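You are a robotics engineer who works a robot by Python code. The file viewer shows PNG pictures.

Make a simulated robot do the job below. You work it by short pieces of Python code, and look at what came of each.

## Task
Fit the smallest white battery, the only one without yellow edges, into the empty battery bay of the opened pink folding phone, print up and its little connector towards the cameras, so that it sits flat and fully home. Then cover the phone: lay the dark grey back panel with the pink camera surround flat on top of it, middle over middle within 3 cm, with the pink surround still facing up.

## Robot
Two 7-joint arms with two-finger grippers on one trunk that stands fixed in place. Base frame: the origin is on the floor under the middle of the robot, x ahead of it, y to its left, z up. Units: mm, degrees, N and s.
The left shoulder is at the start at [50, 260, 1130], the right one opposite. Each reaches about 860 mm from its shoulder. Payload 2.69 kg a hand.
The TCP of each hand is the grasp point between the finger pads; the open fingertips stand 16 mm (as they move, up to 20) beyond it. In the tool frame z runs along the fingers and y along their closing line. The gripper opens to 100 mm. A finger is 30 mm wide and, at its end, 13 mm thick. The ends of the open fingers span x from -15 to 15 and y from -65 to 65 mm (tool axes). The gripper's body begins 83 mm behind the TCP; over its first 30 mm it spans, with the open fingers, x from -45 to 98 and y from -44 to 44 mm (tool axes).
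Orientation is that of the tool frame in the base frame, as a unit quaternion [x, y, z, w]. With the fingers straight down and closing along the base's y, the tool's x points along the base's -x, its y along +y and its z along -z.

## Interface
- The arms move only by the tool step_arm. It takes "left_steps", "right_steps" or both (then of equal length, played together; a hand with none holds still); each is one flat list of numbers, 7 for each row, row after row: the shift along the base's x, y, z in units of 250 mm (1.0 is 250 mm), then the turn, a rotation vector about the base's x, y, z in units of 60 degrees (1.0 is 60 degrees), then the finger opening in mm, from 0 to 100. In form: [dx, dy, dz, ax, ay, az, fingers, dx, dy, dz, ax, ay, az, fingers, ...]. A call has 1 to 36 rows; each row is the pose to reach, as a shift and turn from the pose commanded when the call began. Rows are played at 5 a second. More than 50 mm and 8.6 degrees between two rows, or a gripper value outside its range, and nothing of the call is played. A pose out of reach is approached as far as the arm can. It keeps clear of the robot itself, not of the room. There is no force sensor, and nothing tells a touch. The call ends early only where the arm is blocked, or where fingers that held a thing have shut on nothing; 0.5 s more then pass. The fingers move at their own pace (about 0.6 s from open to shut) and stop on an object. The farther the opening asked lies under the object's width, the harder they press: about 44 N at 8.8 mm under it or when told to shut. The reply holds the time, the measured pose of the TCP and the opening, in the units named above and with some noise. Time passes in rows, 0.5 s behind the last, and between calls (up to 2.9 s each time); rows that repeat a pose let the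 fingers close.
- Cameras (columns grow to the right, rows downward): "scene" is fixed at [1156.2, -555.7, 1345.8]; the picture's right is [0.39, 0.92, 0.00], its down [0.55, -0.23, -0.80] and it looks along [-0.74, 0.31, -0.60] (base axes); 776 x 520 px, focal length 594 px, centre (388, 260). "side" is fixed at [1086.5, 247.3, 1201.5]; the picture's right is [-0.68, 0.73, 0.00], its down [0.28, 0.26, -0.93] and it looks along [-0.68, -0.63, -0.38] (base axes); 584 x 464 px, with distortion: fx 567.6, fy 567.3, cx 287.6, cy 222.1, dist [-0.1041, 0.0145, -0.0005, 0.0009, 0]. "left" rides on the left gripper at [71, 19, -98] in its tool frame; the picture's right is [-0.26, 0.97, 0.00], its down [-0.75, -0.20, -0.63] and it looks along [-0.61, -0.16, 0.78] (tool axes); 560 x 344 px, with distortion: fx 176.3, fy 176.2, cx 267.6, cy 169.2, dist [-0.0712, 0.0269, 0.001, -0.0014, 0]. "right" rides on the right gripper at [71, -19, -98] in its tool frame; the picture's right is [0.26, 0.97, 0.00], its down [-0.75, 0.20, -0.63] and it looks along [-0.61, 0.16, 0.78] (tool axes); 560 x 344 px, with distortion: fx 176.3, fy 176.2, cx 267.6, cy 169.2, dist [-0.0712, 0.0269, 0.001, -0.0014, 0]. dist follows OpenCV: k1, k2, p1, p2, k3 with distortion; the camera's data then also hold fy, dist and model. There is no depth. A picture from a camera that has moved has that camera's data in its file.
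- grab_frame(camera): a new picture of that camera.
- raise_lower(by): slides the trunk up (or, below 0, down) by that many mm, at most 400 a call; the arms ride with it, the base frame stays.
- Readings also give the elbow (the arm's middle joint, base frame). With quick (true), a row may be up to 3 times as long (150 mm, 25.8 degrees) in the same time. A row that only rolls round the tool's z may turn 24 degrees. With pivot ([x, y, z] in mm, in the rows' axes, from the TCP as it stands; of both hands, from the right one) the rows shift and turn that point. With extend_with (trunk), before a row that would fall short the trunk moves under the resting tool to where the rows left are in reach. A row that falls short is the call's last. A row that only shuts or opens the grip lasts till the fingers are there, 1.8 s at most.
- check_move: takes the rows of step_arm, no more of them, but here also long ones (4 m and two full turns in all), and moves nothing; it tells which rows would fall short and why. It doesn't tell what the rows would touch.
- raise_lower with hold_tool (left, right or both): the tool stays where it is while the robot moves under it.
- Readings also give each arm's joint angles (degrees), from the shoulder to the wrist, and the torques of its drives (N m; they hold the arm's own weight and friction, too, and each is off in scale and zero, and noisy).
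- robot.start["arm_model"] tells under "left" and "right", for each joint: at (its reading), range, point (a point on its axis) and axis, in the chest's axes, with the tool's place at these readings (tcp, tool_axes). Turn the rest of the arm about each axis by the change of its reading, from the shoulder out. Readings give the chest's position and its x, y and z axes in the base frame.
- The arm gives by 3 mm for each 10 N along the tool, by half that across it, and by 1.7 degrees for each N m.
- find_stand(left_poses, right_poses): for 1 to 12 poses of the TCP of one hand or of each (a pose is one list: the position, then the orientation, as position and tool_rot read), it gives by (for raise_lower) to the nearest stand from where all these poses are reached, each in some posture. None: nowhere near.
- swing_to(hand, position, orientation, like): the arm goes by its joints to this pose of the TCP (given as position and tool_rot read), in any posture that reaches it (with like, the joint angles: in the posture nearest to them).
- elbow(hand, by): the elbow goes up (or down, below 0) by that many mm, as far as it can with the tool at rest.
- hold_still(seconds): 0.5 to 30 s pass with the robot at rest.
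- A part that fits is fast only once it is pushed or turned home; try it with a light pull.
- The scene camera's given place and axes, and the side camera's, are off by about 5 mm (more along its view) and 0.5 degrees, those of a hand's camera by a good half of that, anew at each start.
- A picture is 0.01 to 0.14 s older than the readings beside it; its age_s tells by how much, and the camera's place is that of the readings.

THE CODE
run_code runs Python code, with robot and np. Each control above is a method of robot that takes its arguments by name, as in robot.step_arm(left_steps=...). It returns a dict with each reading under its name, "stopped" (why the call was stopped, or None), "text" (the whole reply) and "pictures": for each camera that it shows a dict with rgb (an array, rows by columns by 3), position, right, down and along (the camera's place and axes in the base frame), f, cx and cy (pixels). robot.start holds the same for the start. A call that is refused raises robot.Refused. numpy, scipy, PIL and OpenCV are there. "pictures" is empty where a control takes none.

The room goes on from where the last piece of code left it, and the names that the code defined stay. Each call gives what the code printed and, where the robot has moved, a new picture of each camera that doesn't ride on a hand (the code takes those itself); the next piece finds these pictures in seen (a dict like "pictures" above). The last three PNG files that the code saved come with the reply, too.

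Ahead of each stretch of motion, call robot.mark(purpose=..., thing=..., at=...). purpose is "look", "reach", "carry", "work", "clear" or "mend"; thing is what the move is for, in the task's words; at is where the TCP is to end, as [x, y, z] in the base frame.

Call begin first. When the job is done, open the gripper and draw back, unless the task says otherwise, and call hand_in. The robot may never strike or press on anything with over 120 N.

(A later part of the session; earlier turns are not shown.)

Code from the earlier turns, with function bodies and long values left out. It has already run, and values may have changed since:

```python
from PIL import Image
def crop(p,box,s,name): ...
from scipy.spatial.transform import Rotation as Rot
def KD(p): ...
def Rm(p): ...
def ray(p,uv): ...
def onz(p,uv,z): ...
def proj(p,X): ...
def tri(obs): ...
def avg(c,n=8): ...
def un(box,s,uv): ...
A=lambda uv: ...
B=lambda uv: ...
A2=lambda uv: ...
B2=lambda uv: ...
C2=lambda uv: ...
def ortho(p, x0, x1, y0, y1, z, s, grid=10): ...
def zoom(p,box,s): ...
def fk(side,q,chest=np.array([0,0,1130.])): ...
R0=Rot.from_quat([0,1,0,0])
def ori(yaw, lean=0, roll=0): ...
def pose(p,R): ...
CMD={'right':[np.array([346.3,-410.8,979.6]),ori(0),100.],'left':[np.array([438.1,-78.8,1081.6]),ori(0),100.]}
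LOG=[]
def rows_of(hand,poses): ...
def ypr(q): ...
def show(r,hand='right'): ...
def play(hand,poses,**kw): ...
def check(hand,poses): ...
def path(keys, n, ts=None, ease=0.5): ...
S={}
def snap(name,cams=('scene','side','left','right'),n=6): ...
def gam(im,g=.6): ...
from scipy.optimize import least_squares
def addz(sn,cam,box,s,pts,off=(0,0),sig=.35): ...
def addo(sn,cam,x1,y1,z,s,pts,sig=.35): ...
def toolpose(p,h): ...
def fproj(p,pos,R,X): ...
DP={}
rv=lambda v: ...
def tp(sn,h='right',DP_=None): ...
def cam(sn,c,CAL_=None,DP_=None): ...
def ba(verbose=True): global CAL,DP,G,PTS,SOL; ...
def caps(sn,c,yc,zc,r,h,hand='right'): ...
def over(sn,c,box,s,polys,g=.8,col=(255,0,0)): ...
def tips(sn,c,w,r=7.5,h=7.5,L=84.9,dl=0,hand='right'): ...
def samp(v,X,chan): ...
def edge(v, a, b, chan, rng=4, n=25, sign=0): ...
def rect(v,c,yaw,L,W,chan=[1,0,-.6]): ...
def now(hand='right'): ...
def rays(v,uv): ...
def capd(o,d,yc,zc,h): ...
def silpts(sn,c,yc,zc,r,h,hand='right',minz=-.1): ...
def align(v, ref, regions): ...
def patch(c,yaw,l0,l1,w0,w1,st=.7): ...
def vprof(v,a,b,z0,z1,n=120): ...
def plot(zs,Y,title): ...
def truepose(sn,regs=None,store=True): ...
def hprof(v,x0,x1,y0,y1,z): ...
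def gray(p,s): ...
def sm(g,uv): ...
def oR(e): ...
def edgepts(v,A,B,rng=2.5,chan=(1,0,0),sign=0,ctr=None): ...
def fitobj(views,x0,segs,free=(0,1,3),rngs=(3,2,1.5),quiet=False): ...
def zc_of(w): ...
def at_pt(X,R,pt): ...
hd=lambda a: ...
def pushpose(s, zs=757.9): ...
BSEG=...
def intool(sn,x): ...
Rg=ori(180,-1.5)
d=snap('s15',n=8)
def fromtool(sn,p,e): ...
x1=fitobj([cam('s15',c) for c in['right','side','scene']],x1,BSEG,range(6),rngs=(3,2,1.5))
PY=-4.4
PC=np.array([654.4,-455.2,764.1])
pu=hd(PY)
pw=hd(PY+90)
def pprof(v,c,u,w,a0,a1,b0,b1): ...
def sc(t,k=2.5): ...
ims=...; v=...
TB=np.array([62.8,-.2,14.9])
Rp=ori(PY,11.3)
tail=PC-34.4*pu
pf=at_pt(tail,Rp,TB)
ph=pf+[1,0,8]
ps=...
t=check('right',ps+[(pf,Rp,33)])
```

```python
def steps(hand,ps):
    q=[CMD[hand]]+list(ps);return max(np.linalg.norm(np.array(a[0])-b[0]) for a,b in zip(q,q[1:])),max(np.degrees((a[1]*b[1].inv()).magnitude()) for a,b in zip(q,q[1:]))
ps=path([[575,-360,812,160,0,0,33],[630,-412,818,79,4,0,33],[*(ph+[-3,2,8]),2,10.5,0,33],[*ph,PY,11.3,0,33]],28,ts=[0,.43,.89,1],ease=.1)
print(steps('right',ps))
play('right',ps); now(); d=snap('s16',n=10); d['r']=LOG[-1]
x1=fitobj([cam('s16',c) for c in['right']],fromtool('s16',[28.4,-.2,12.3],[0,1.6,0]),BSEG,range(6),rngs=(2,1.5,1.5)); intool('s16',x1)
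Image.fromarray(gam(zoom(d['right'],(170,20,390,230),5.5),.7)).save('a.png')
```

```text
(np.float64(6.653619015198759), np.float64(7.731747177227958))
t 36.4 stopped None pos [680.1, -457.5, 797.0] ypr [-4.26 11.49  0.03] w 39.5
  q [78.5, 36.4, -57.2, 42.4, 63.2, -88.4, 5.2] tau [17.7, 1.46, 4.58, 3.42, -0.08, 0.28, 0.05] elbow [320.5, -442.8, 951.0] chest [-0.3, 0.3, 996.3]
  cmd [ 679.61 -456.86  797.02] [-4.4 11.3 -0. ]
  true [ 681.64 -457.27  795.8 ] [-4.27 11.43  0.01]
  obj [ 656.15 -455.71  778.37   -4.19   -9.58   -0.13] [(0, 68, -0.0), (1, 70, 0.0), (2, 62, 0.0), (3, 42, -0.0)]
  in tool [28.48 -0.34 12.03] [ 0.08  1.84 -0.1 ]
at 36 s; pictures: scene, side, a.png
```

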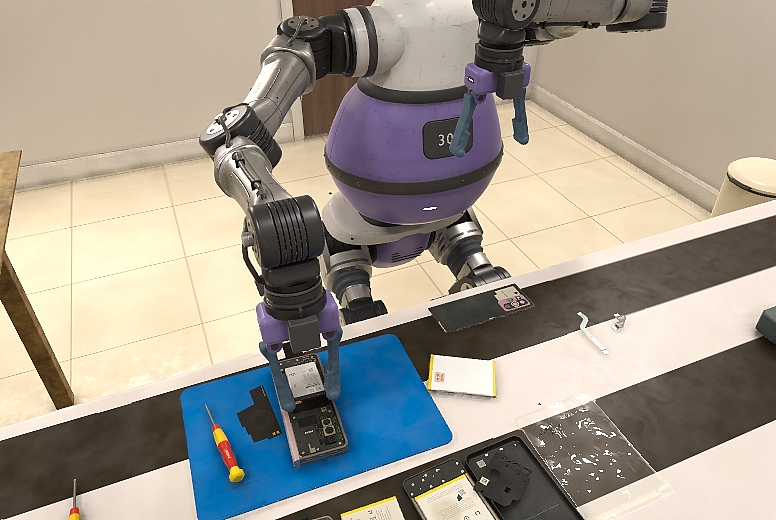

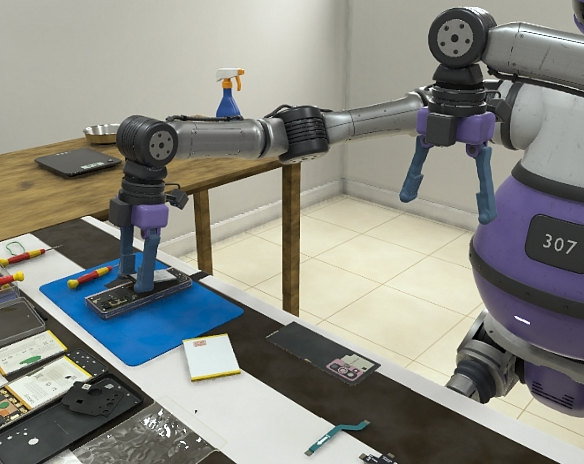

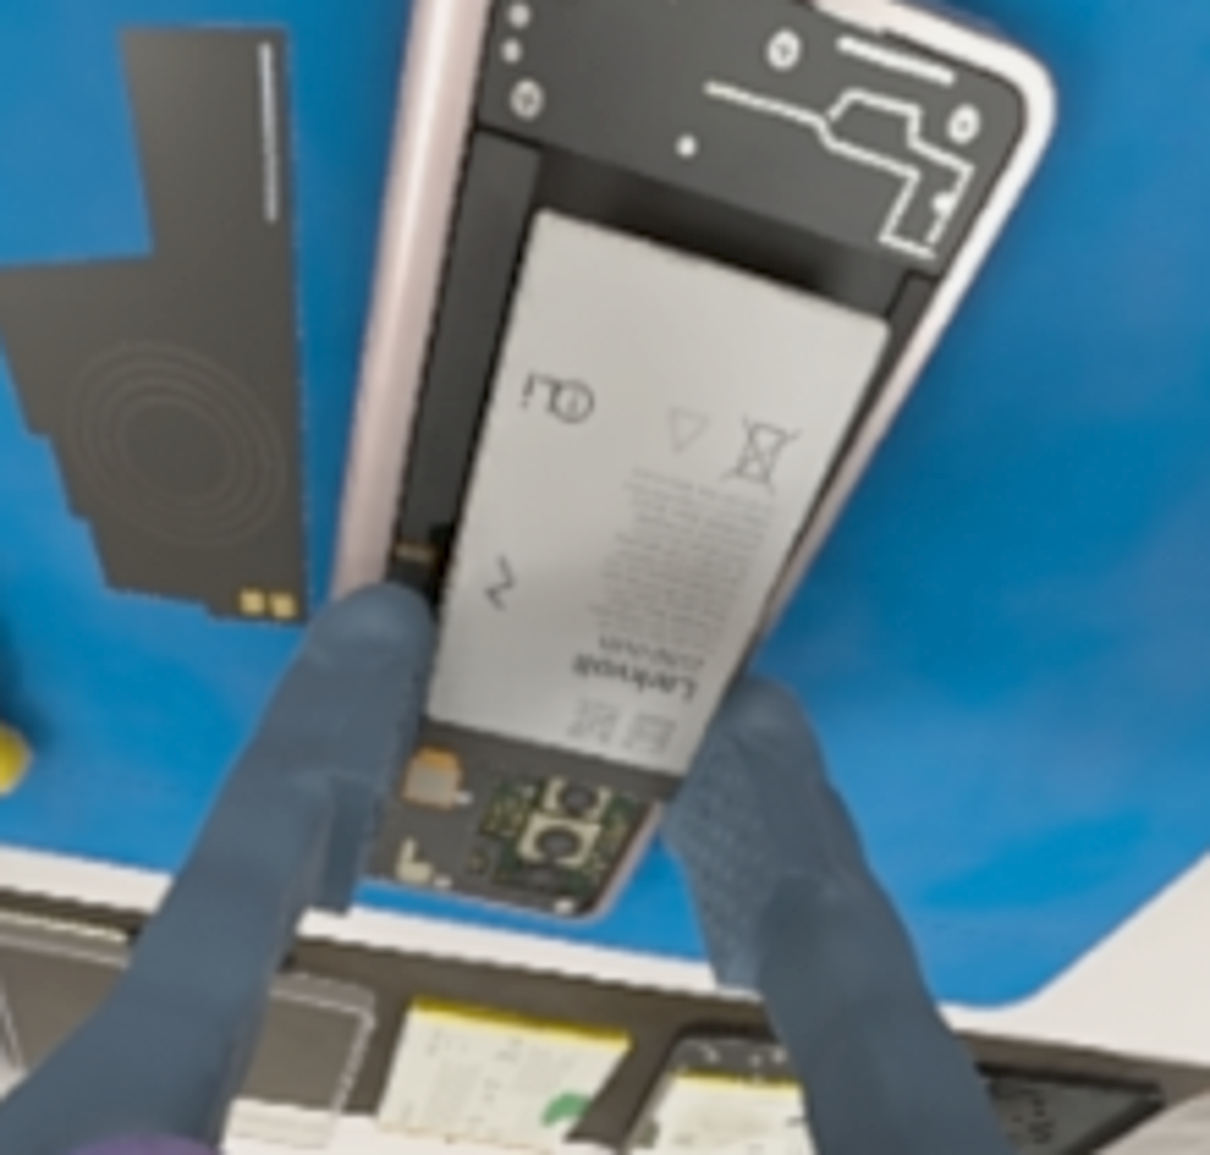

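```python
def pnp(sn,pts,box,s):
    DP.pop((sn,'right'),None)
    def res(e):
        v=cam(sn,'right',None,{(sn,'right'):e})
        return np.r_[np.concatenate([(fproj(v,v['position'],v['R'],PTS[k])[0]-un(box,s,uv))/.3 for k,uv in pts.items()]),e/[.7,.7,.7,.12,.12,.12]]
    f=least_squares(res,np.zeros(6),loss='soft_l1',f_scale=2);DP[(sn,'right')]=f.x;print('  pnp',f.x,'res px',f.fun[:-6]*.3);print('  tcp',tp(sn)[0],ypr(Rot.from_matrix(tp(sn)[1])))
pnp('s16',dict(F=(526,99),H=(784,49),I=(964,122),l1=(558,842),l2=(577,798),A=(566,906),cg=(253,603)),(170,20),5.5)
inbay=lambda X:np.array([(X-PC)@pu,(X-PC)@pw,X[2]])
def corners(x):
    R=oR(x[3:]);print('  tail top',inbay(x[:3]+R@[-34.4,0,0]),'tail bottom',inbay(x[:3]+R@[-34.4,0,-3.4]),'head top',inbay(x[:3]+R@[34.4,0,0]))
x1=fitobj([cam('s16','right')],fromtool('s16',[28.4,-.2,12.3],[0,1.6,0]),BSEG,range(6),rngs=(2,1.5,1.5));corners(x1)
x2=fitobj([cam('s16',c) for c in['right','scene','side']],x1,BSEG,range(6),rngs=(2,1.5,1.5));corners(x2)
t_,R_=tp('s16');print('sphere',inbay(t_+R_@[8,0,14.4]))
v=cam('s16','right')
ims=[plot(*sc(pprof(v,PC,pu,pw,-42,-28,-12,12)),' tail'),plot(*sc(pprof(v,PC,pw,pu,-34,32,-34.5,-32.5)),' across')]
Image.fromarray(np.hstack(ims)).save('a.png')
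Image.fromarray(np.hstack([zoom(S['s16']['scene'],(265,345,355,435),8),zoom(S['s16']['side'],(110,240,200,330),8)])).save('b.png')
```

```text
pnp [-0.5  -0.77  0.25 -0.02  0.01 -0.22] res px [ 0.21 -0.34 -0.23  0.4   0.25 -0.05 -0.09 -0.03  0.14 -0.1  -0.41  0.07
 -0.24  0.01]
  tcp [ 681.14 -458.05  796.05] [-4.49 11.42  0.03]
  obj [ 655.65 -456.39  778.63   -4.4    -9.57   -0.14] [(0, 68, -0.0), (1, 70, 0.0), (2, 62, 0.0), (3, 42, -0.0)]
  tail top [-32.59  -1.09 772.91] tail bottom [-32.02  -1.1  769.55] head top [ 35.26  -1.09 784.35]
  obj [ 655.47 -456.43  778.98   -4.37   -9.23   -0.27] [(0, 68, -0.09), (1, 69, 0.03), (2, 62, -0.03), (3, 42, 0.01), (0, 21, 0.13), (1, 24, 0.06), (2, 24, 0.12), (0, 18, -0.12), (1, 15, 0.34), (2, 11, -0.0), (3, 8, 1.56)]
  tail top [-32.79  -1.16 773.47] tail bottom [-32.25  -1.17 770.11] head top [ 35.12  -1.13 784.5 ]
sphere [ 21.88  -0.79 780.35]
at 36 s; pictures: a.png, b.png
```

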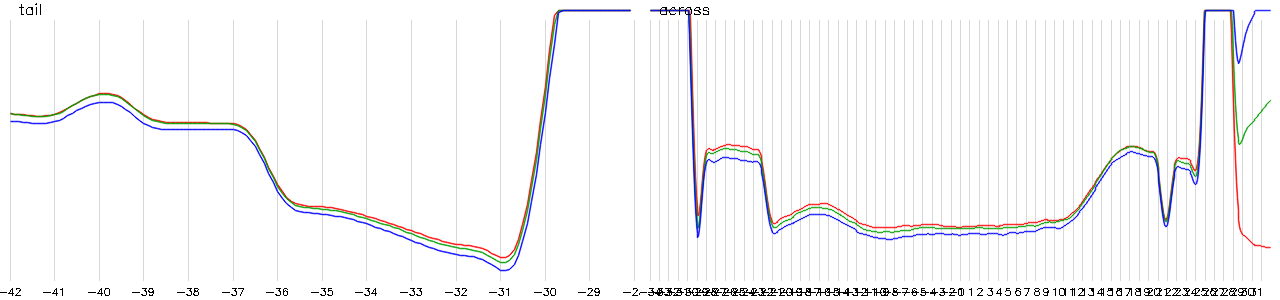

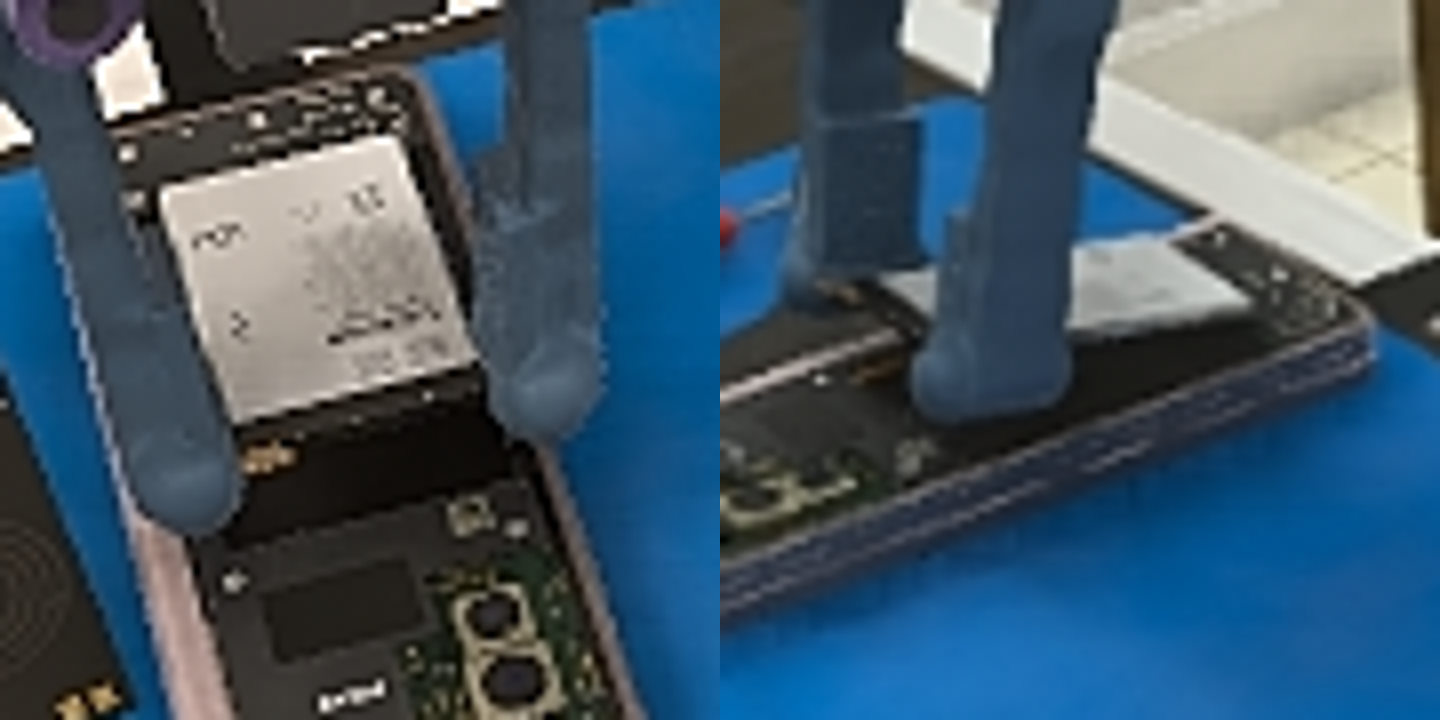

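```python
c0=CMD['right'][0].copy(); dl=-2.4*pu+1.1*pw; Rp=ori(PY,11.7)
play('right',[(c0+dl*.5+[0,0,-2],Rp,33),(c0+dl*.9+[0,0,-5],Rp,33),(c0+dl+[0,0,-7.2],Rp,33)]); now(); d=snap('s17',n=10); d['r']=LOG[-1]
def autopnp(sn,ref,keys,show_=True):
    # screw positions by matching patches of a reference hand picture
    v=cam(sn,'right');vr=cam(ref,'right');gi,gr=gray(v,.7),gray(vr,.7);pts={}
    for k in keys:
        h=6 if k in('l1','l2') else 3;X=patch(PTS[k],PY,-h,h,-h,h,.3);a=fproj(v,v['position'],v['R'],X);t=sm(gr,fproj(vr,vr['position'],vr['R'],X))
        if a.min()<3 or a[:,0].max()>556: continue
        cc=lambda s:-np.corrcoef(sm(gi,a+s),t)[0,1]
        from scipy.optimize import minimize
        s0=min([(i,j) for i in np.arange(-3,3.1,.5) for j in np.arange(-3,3.1,.5)],key=lambda s:cc(np.array(s)))
        f=minimize(cc,s0,method='Nelder-Mead',options=dict(initial_simplex=np.array(s0)+[[0,0],[.3,0],[0,.3]]))
        if f.fun<-.85: pts[k]=fproj(v,v['position'],v['R'],PTS[k])[0]+f.x
    print('  used',list(pts));pnp(sn,pts,(0,0),1)
autopnp('s17','s16',['F','H','I','l1','l2','A','cg'])
x1=fitobj([cam('s17','right')],fromtool('s17',[28.4,-.2,12.3],[0,1.6,0]),BSEG,range(6),rngs=(2,1.5,1.5));intool('s17',x1);corners(x1)
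t_,R_=tp('s17');print('sphere',inbay(t_+R_@[8,0,14.4]))
Image.fromarray(gam(zoom(d['right'],(190,20,390,200),6),.6)).save('a.png')
Image.fromarray(np.hstack([zoom(d['scene'],(265,345,355,435),8),zoom(d['side'],(110,240,200,330),8)])).save('b.png')
```

```text
t 37.3 stopped None pos [678.3, -456.1, 789.8] ypr [-4.13 11.5   0.16] w 39.5
  q [78.5, 37.5, -60.4, 44.0, 65.9, -87.1, 6.4] tau [17.27, 2.53, 5.2, 2.77, -0.05, 0.26, 0.03] elbow [317.3, -448.1, 949.5] chest [0.6, -0.5, 994.8]
  cmd [ 677.3  -455.58  789.82] [-4.4 11.7 -0. ]
  true [ 677.61 -455.31  789.67] [-4.17 11.43  0.13]
  used ['F', 'H', 'I', 'l1', 'A', 'cg']
  pnp [ 1.23 -0.8  -0.76  0.01  0.02 -0.15] res px [ 0.13 -0.04 -0.07  0.15  0.01  0.04 -0.07 -0.07 -0.21 -0.01 -0.05 -0.2 ]
  tcp [ 678.84 -456.12  788.9 ] [-4.32 11.41  0.12]
  obj [ 653.4  -454.49  771.39   -4.18   -9.68    0.04] [(0, 77, -0.03), (1, 72, 0.0), (2, 62, -0.0), (3, 42, -0.0)]
  in tool [28.45 -0.27 12.13] [0.14 1.73 0.18]
  tail top [-34.97   0.5  765.6 ] tail bottom [-34.39   0.5  762.25] head top [ 32.85   0.76 777.17]
sphere [ 19.44   0.93 773.21]
at 37 s; pictures: scene, side, a.png, b.png
```

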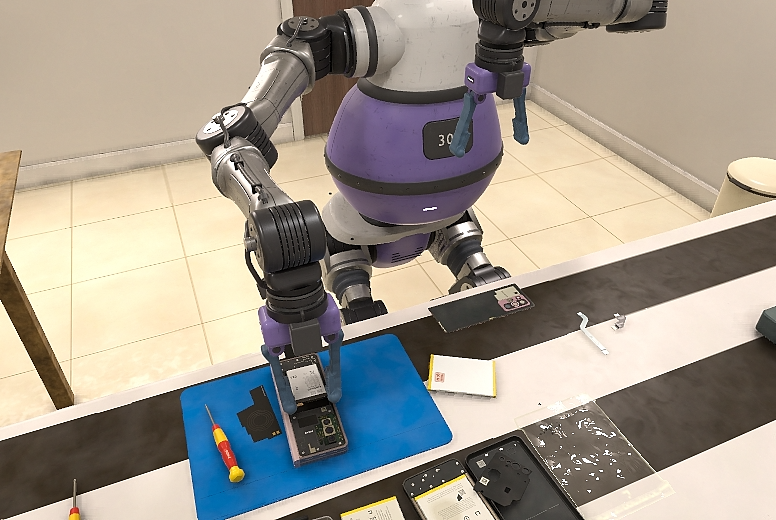

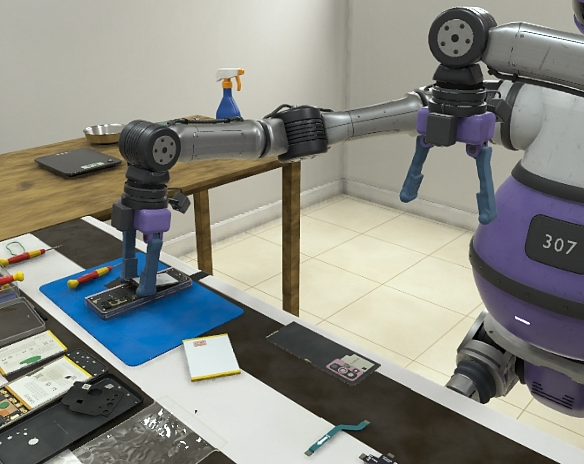

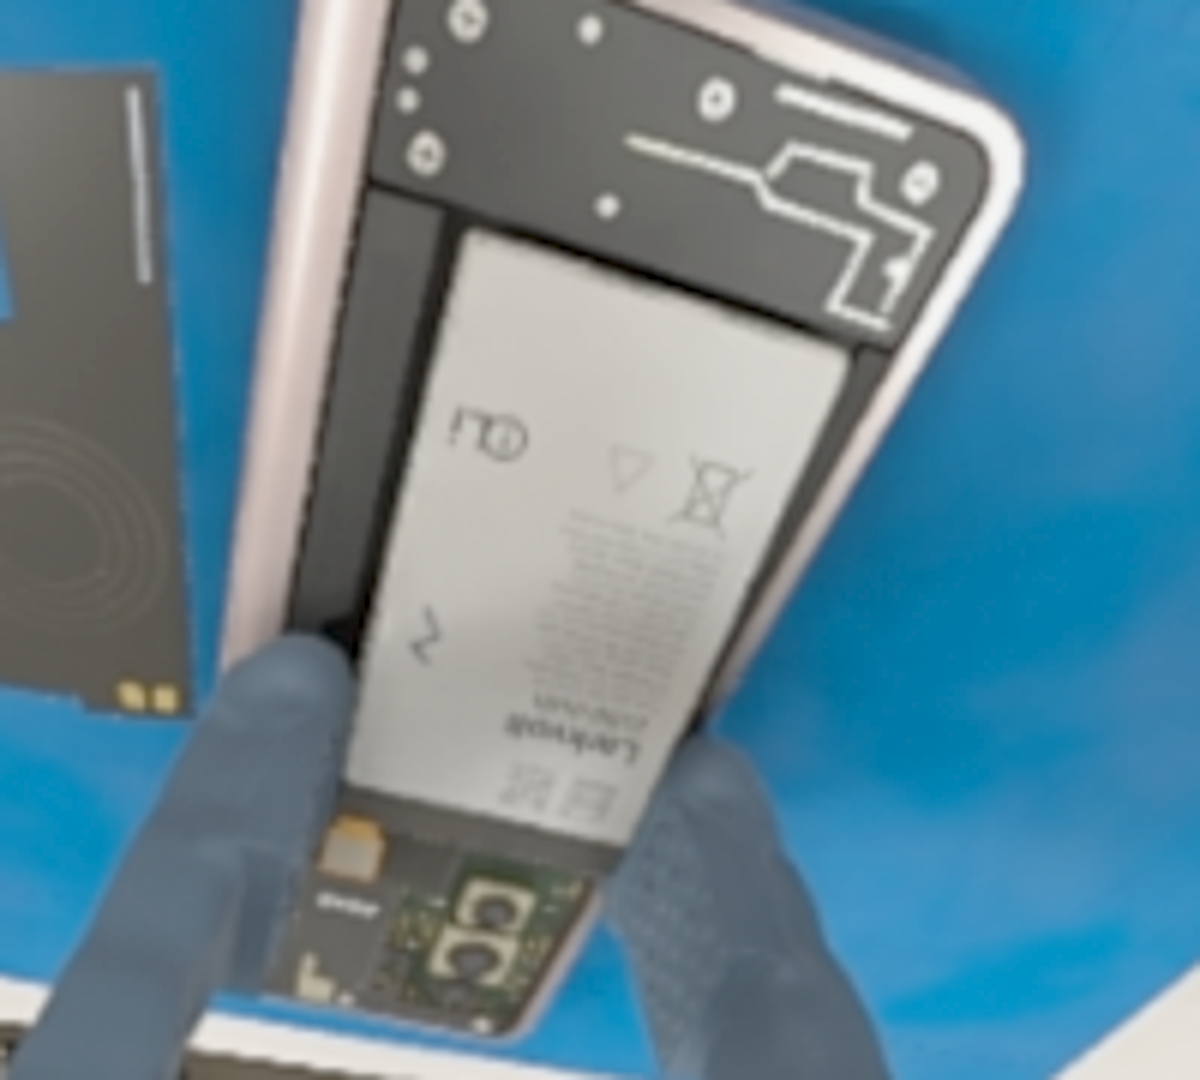

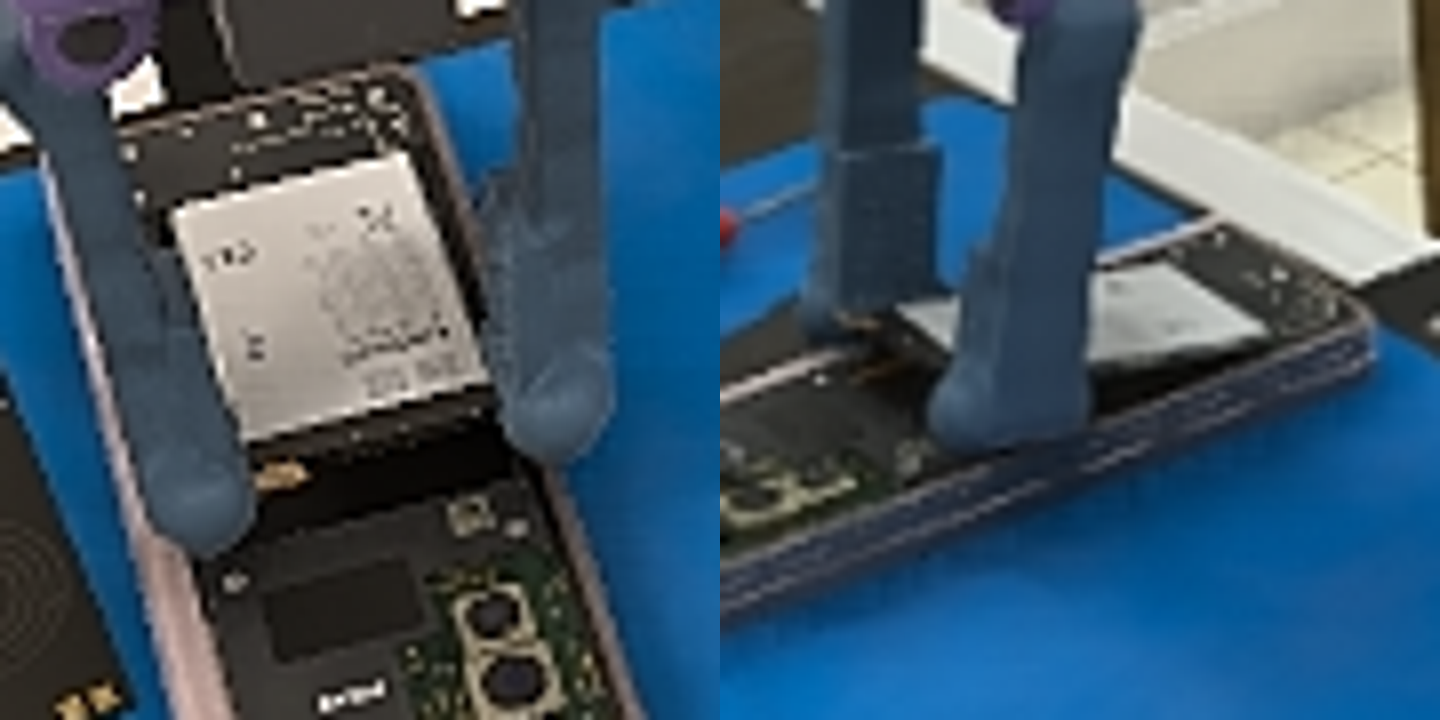

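```python
c0=CMD['right'][0]-.6*pw+[0,0,-.7]; Rp=ori(PY-.15,11.8)
play('right',[(c0,Rp,33),(c0,Rp,33),(c0,Rp,45)]); now(); d=snap('s18',n=10); d['r']=LOG[-1]
autopnp('s18','s16',['F','H','I','l1','l2','A','cg'])
x1=fitobj([cam('s18','right')],np.r_[PC,PY,0,0],BSEG,range(6),rngs=(4,3,2,1.5));corners(x1)
x2=fitobj([cam('s18',c) for c in['right','scene','side']],x1,BSEG,range(6),rngs=(2,1.5));corners(x2)
Image.fromarray(gam(zoom(d['right'],(190,20,390,200),6),.6)).save('a.png')
Image.fromarray(np.hstack([zoom(d['scene'],(265,345,355,435),8),zoom(d['side'],(110,240,200,330),8)])).save('b.png')
```

```text
t 38.4 stopped None pos [678.1, -458.0, 789.4] ypr [-4.72 12.06  0.08] w 45.2
  q [78.2, 37.9, -60.3, 44.6, 65.7, -86.7, 7.2] tau [17.0, 1.9, 4.67, 2.73, -0.06, 0.24, 0.0] elbow [321.0, -449.3, 949.6] chest [0.5, -0.5, 994.8]
  cmd [ 677.25 -456.18  789.12] [-4.55 11.8   0.  ]
  true [ 677.67 -457.34  788.19] [-4.66 11.97  0.18]
  used ['F', 'H', 'I', 'l1', 'A', 'cg']
  pnp [ 1.38  0.05  0.13  0.01  0.02 -0.23] res px [ 0.14 -0.07 -0.05  0.2   0.1   0.03 -0.13 -0.05 -0.15  0.02 -0.12 -0.14]
  tcp [ 679.06 -457.29  788.33] [-4.89 11.95  0.17]
  obj [ 654.41 -454.71  763.92   -4.7    -0.56   -0.58] [(0, 76, -0.0), (1, 79, -0.0), (2, 61, 0.0), (3, 40, -0.0)]
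  tail top [-34.43   0.67 763.59] tail bottom [-34.39   0.64 760.19] head top [ 34.37   0.31 764.26]
  obj [ 654.12 -454.75  764.4    -4.68   -0.23   -1.22] [(0, 76, -0.04), (1, 79, 0.03), (2, 61, -0.07), (3, 40, -0.05), (0, 33, 0.05), (1, 27, -0.19), (2, 26, 0.21), (3, 25, 1.35), (0, 21, 0.39), (1, 16, 0.66), (2, 14, 0.1), (3, 6, 1.36)]
  tail top [-34.71   0.6  764.27] tail bottom [-34.7    0.53 760.87] head top [ 34.08   0.26 764.54]
at 38 s; pictures: scene, side, a.png, b.png
```

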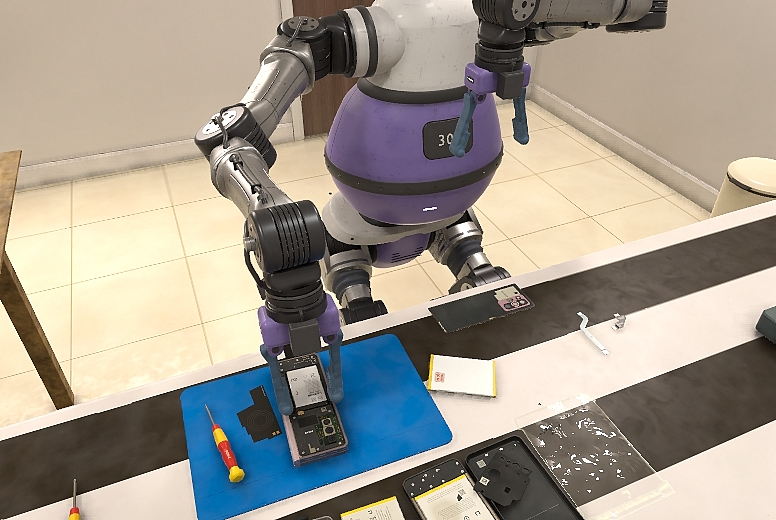

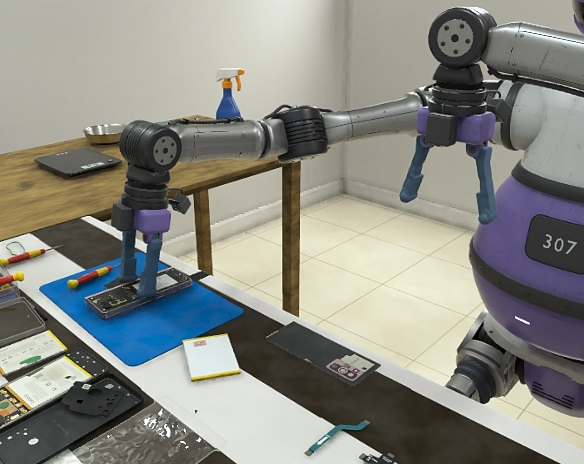

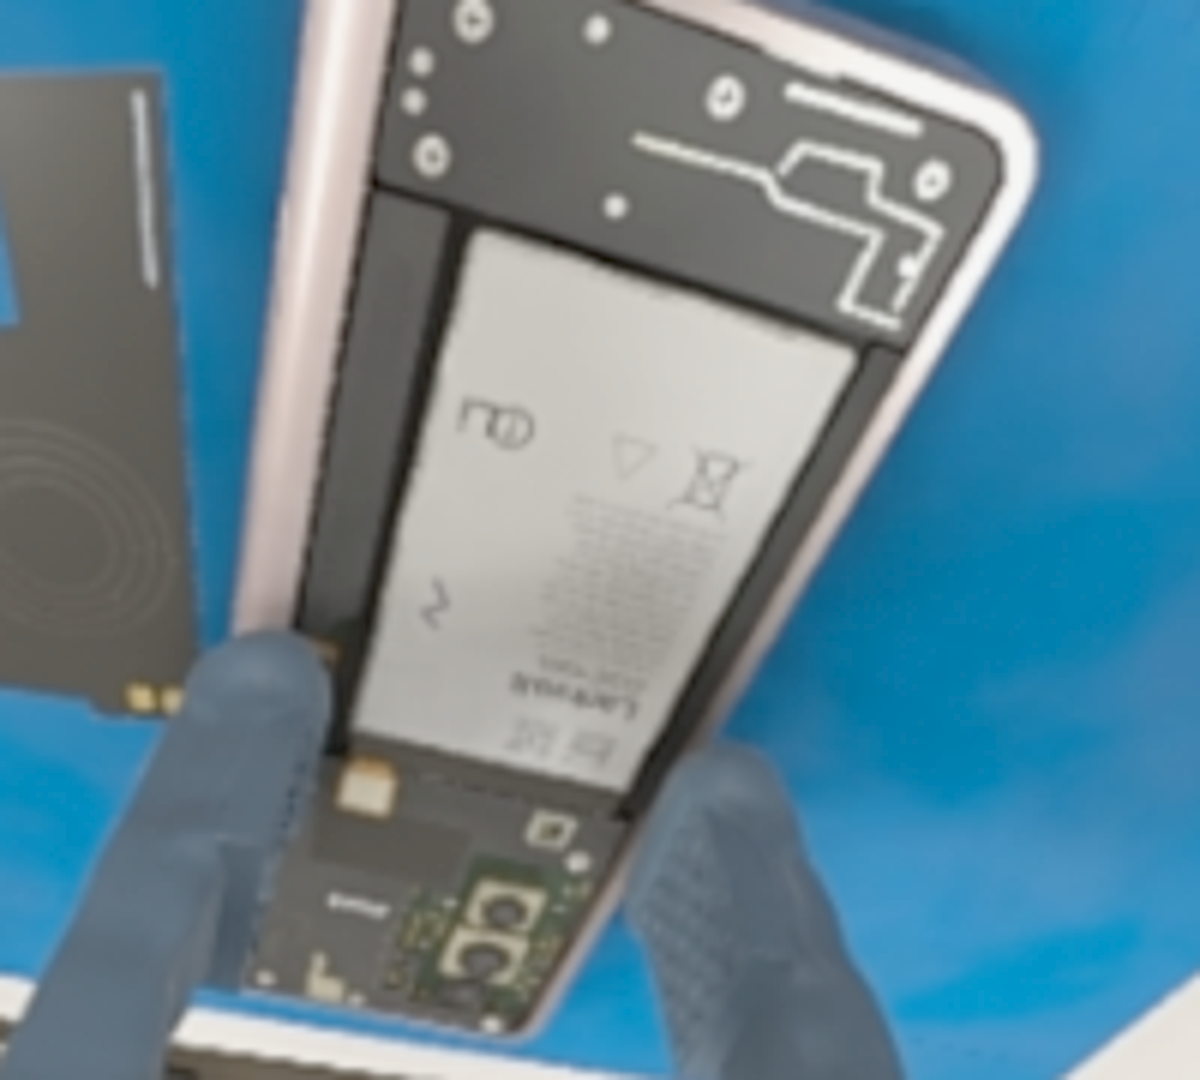

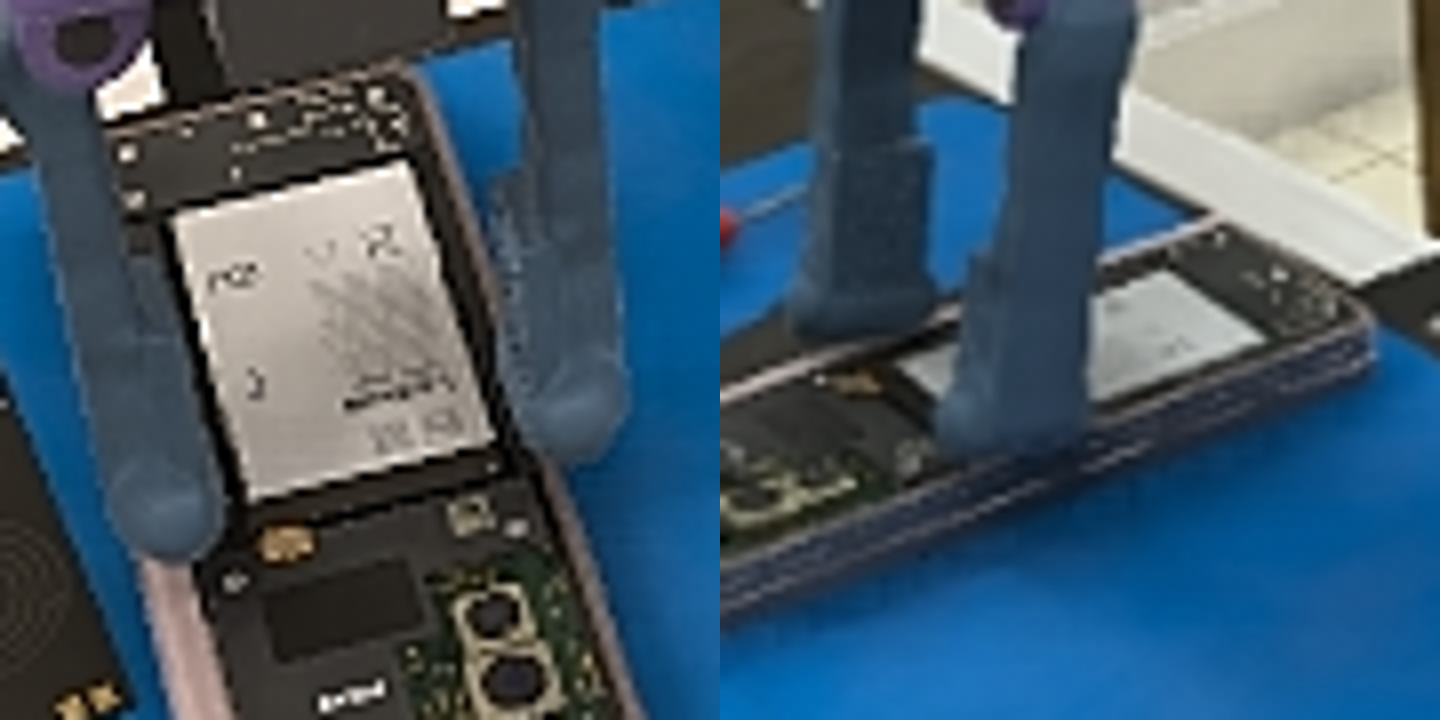

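```python
robot.mark(purpose='work',thing='smallest white battery',at=[654,-455,785])
c0=CMD['right'][0]; Rv=ori(PY,0)
ps=[(c0+[-1,0,5],ori(PY,11),45),(c0+[-9,.7,8],ori(PY,7.5),13),([659,-454.8,796],ori(PY,3),13),([654,-454.4,792],Rv,13),([653.6,-454.4,786.5],Rv,13),([653.6,-454.4,782],Rv,13),([653.6,-454.4,778.5],Rv,13),([653.6,-454.4,776],Rv,13)]
print(check('right',ps),steps('right',ps))
play('right',ps); now(); d=snap('s19',n=10); d['r']=LOG[-1]
autopnp('s19','s18',['F','G','H','I','l1','l2','A','E','sock'])
x1=fitobj([cam('s19','right')],np.r_[PC,PY,0,0],BSEG,range(6),rngs=(3,2,1.5));corners(x1)
Image.fromarray(gam(zoom(d['right'],(190,60,390,240),6),.6)).save('a.png')
Image.fromarray(np.hstack([zoom(d['scene'],(265,345,355,435),8),zoom(d['side'],(110,240,200,330),8)])).save('b.png')
```

```text
every row is in reach (np.float64(9.344131853221988), np.float64(4.499999999999999))
t 40.2 stopped None pos [654.2, -455.6, 783.3] ypr [-4.24  0.58  0.21] w 12.6
  q [81.1, 32.7, -61.6, 33.5, 65.9, -95.9, 1.8] tau [10.2, -0.67, 2.44, 2.1, 0.79, -0.37, 0.02] elbow [335.9, -422.1, 959.2] chest [0.1, -0.9, 995.5]
  cmd [ 653.6 -454.4  776. ] [-4.4 -0.  -0. ]
  true [ 654.55 -455.76  782.67] [-4.34  0.44  0.23]
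  used ['F', 'G', 'H', 'I', 'l1', 'l2', 'A', 'E', 'sock']
  pnp [ 1.24 -0.22  0.34  0.    0.01 -0.1 ] res px [-0.03  0.07  0.1  -0.15  0.05  0.09 -0.02  0.06 -0.   -0.15 -0.06  0.01
 -0.03 -0.08 -0.15  0.14 -0.01  0.13]
  tcp [ 655.78 -455.98  783.01] [-4.44  0.42  0.23]
  obj [ 654.21 -454.99  762.68   -4.96    0.46   -0.19] [(0, 23, 0.0), (1, 25, -0.03), (2, 50, 0.0), (3, 28, -0.0)]
  tail top [-34.6    0.53 762.96] tail bottom [-34.63   0.52 759.56] head top [ 34.19  -0.14 762.4 ]
at 40 s; pictures: scene, side, a.png, b.png
```

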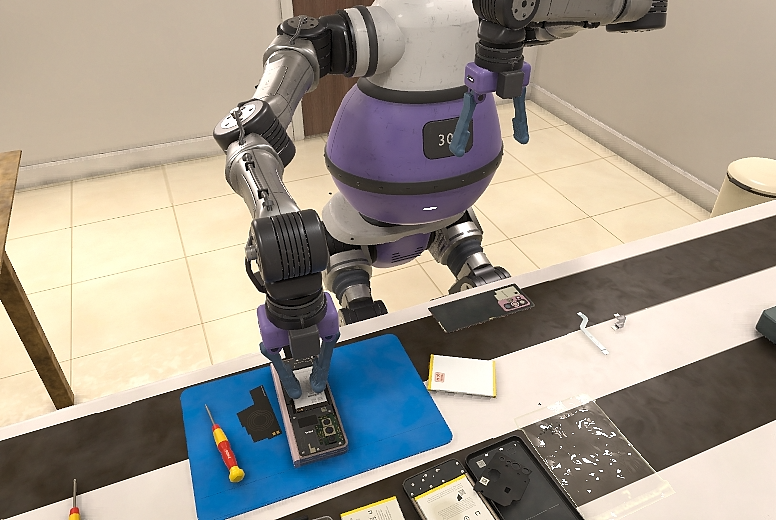

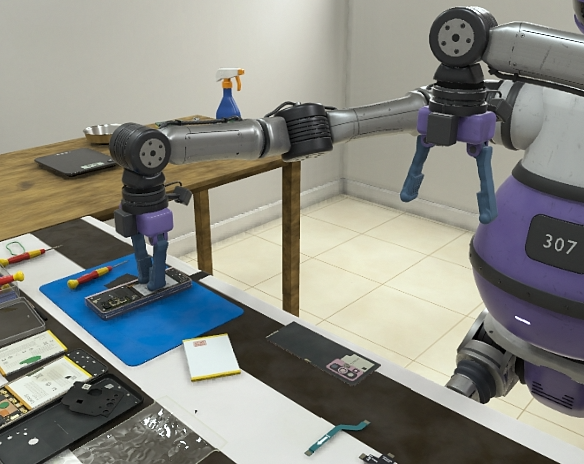

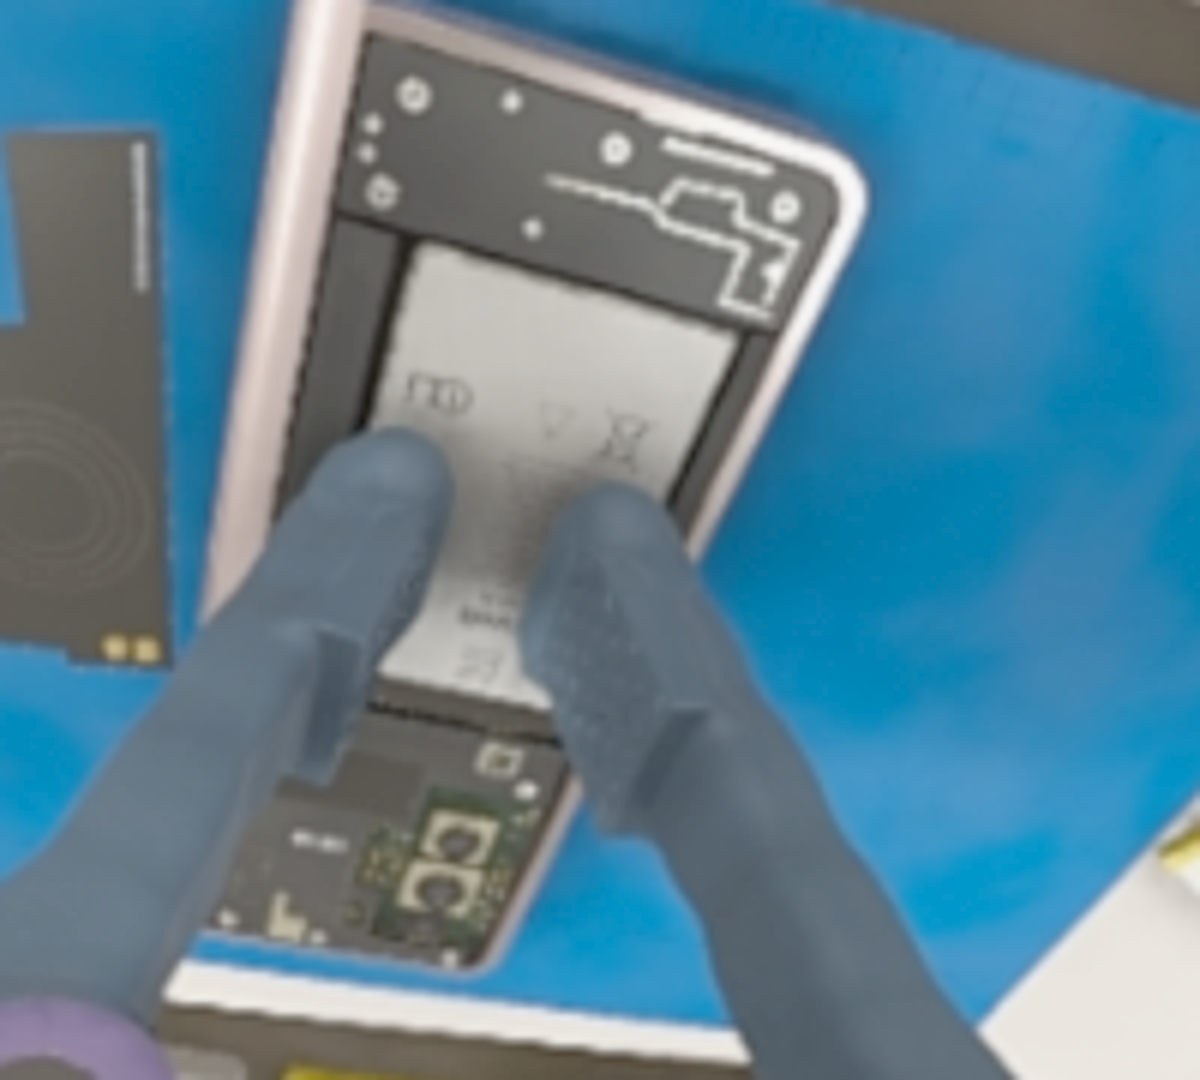

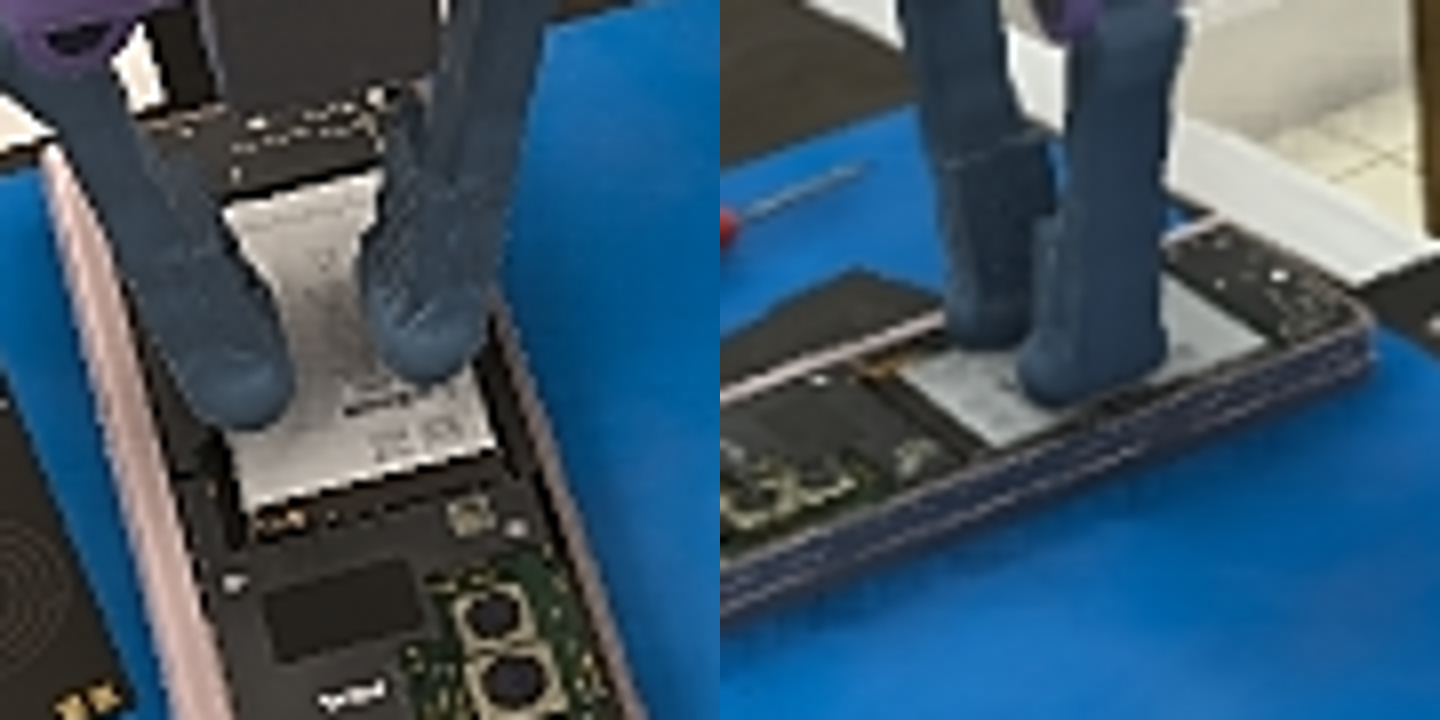

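```python
play('right',[([653.6,-454.4,772.5],Rv,13)]); d=snap('s20',cams=('right',),n=6)
autopnp('s20','s19',['F','G','H','I','l1','l2','A','E','sock'])
robot.mark(purpose='clear',thing='smallest white battery',at=[650,-445,812])
ps=[([654,-454.4,779],Rv,13),([654,-454.4,788],Rv,13),([653,-452,801],ori(-2,0),64),([650,-445,812],ori(2,0),64)]
play('right',ps); now(); d=snap('s21',n=10); d['r']=LOG[-1]
autopnp('s21','s19',['F','G','H','I','l1','l2','A','E','sock'])
x1=fitobj([cam('s21','right')],np.r_[PC,PY,0,0],BSEG,range(6),rngs=(3,2,1.5));corners(x1)
x2=fitobj([cam('s21',c) for c in['right','scene','side']],x1,BSEG,range(6),rngs=(2,1.5));corners(x2)
Image.fromarray(gam(zoom(d['right'],(190,70,350,230),7),.6)).save('a.png')
Image.fromarray(np.hstack([zoom(d['scene'],(265,345,355,435),8),zoom(d['side'],(110,240,200,330),8)])).save('b.png')
```

```text
t 40.6 stopped None pos [654.2, -455.5, 783.1] ypr [-4.24  0.58  0.21] w 12.6
  q [81.1, 32.5, -61.5, 33.0, 65.8, -95.7, 1.5] tau [8.22, -1.2, 1.43, 1.0, 0.54, 0.24, -0.01] elbow [336.1, -421.4, 960.7] chest [-2.6, 1.0, 995.5]
  cmd [ 653.6 -454.4  772.5] [-4.4 -0.  -0. ]
  used ['F', 'G', 'H', 'I', 'l1', 'l2', 'A', 'E', 'sock']
  pnp [ 1.14 -0.33  0.42  0.   -0.   -0.08] res px [ 0.01 -0.1   0.05  0.02 -0.02  0.03  0.02  0.1  -0.02  0.04 -0.09  0.05
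 -0.17 -0.11  0.08 -0.01 -0.02  0.09]
  tcp [ 655.74 -455.99  782.87] [-4.41  0.43  0.19]
t 42.9 stopped None pos [650.5, -445.3, 812.4] ypr [ 1.95 -0.    0.11] w 64.1
  q [82.9, 33.5, -61.0, 37.3, 66.0, -100.0, -1.8] tau [18.17, 1.12, 4.31, 2.26, 0.03, -0.04, 0.0] elbow [336.1, -426.5, 971.1] chest [-0.7, 0.5, 995.3]
  cmd [ 650. -445.  812.] [ 2. -0. -0.]
  true [ 649.73 -446.76  811.98] [ 1.82 -0.08  0.08]
  used ['F', 'G', 'H', 'I', 'l1', 'l2', 'A', 'E']
  pnp [ 2.28  0.43 -0.28  0.01  0.   -0.04] res px [ 0.08 -0.05  0.04  0.08 -0.06  0.01 -0.02  0.21  0.01  0.13 -0.14  0.03
  0.02 -0.21  0.05 -0.14]
  tcp [ 652.02 -446.33  811.7 ] [ 1.78 -0.08  0.06]
  obj [ 654.1  -454.89  763.09   -4.78    0.9    -0.15] [(0, 56, 0.0), (1, 59, -0.0), (2, 43, -0.0), (3, 32, 0.0)]
  tail top [-34.72   0.51 763.62] tail bottom [-34.78   0.5  760.22] head top [ 34.07   0.06 762.55]
  obj [ 654.11 -454.74  762.87   -4.73    0.8    -0.44] [(0, 56, -0.05), (1, 59, -0.17), (2, 43, -0.06), (3, 32, -0.11), (0, 34, 0.32), (1, 32, 0.13), (2, 27, 0.23), (3, 16, 1.54), (0, 35, 0.2), (1, 27, 0.43), (2, 5, 0.34), (3, 13, 1.75)]
  tail top [-34.72   0.63 763.35] tail bottom [-34.77   0.61 759.95] head top [ 34.07   0.24 762.38]
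at 43 s; pictures: scene, side, a.png, b.png
```

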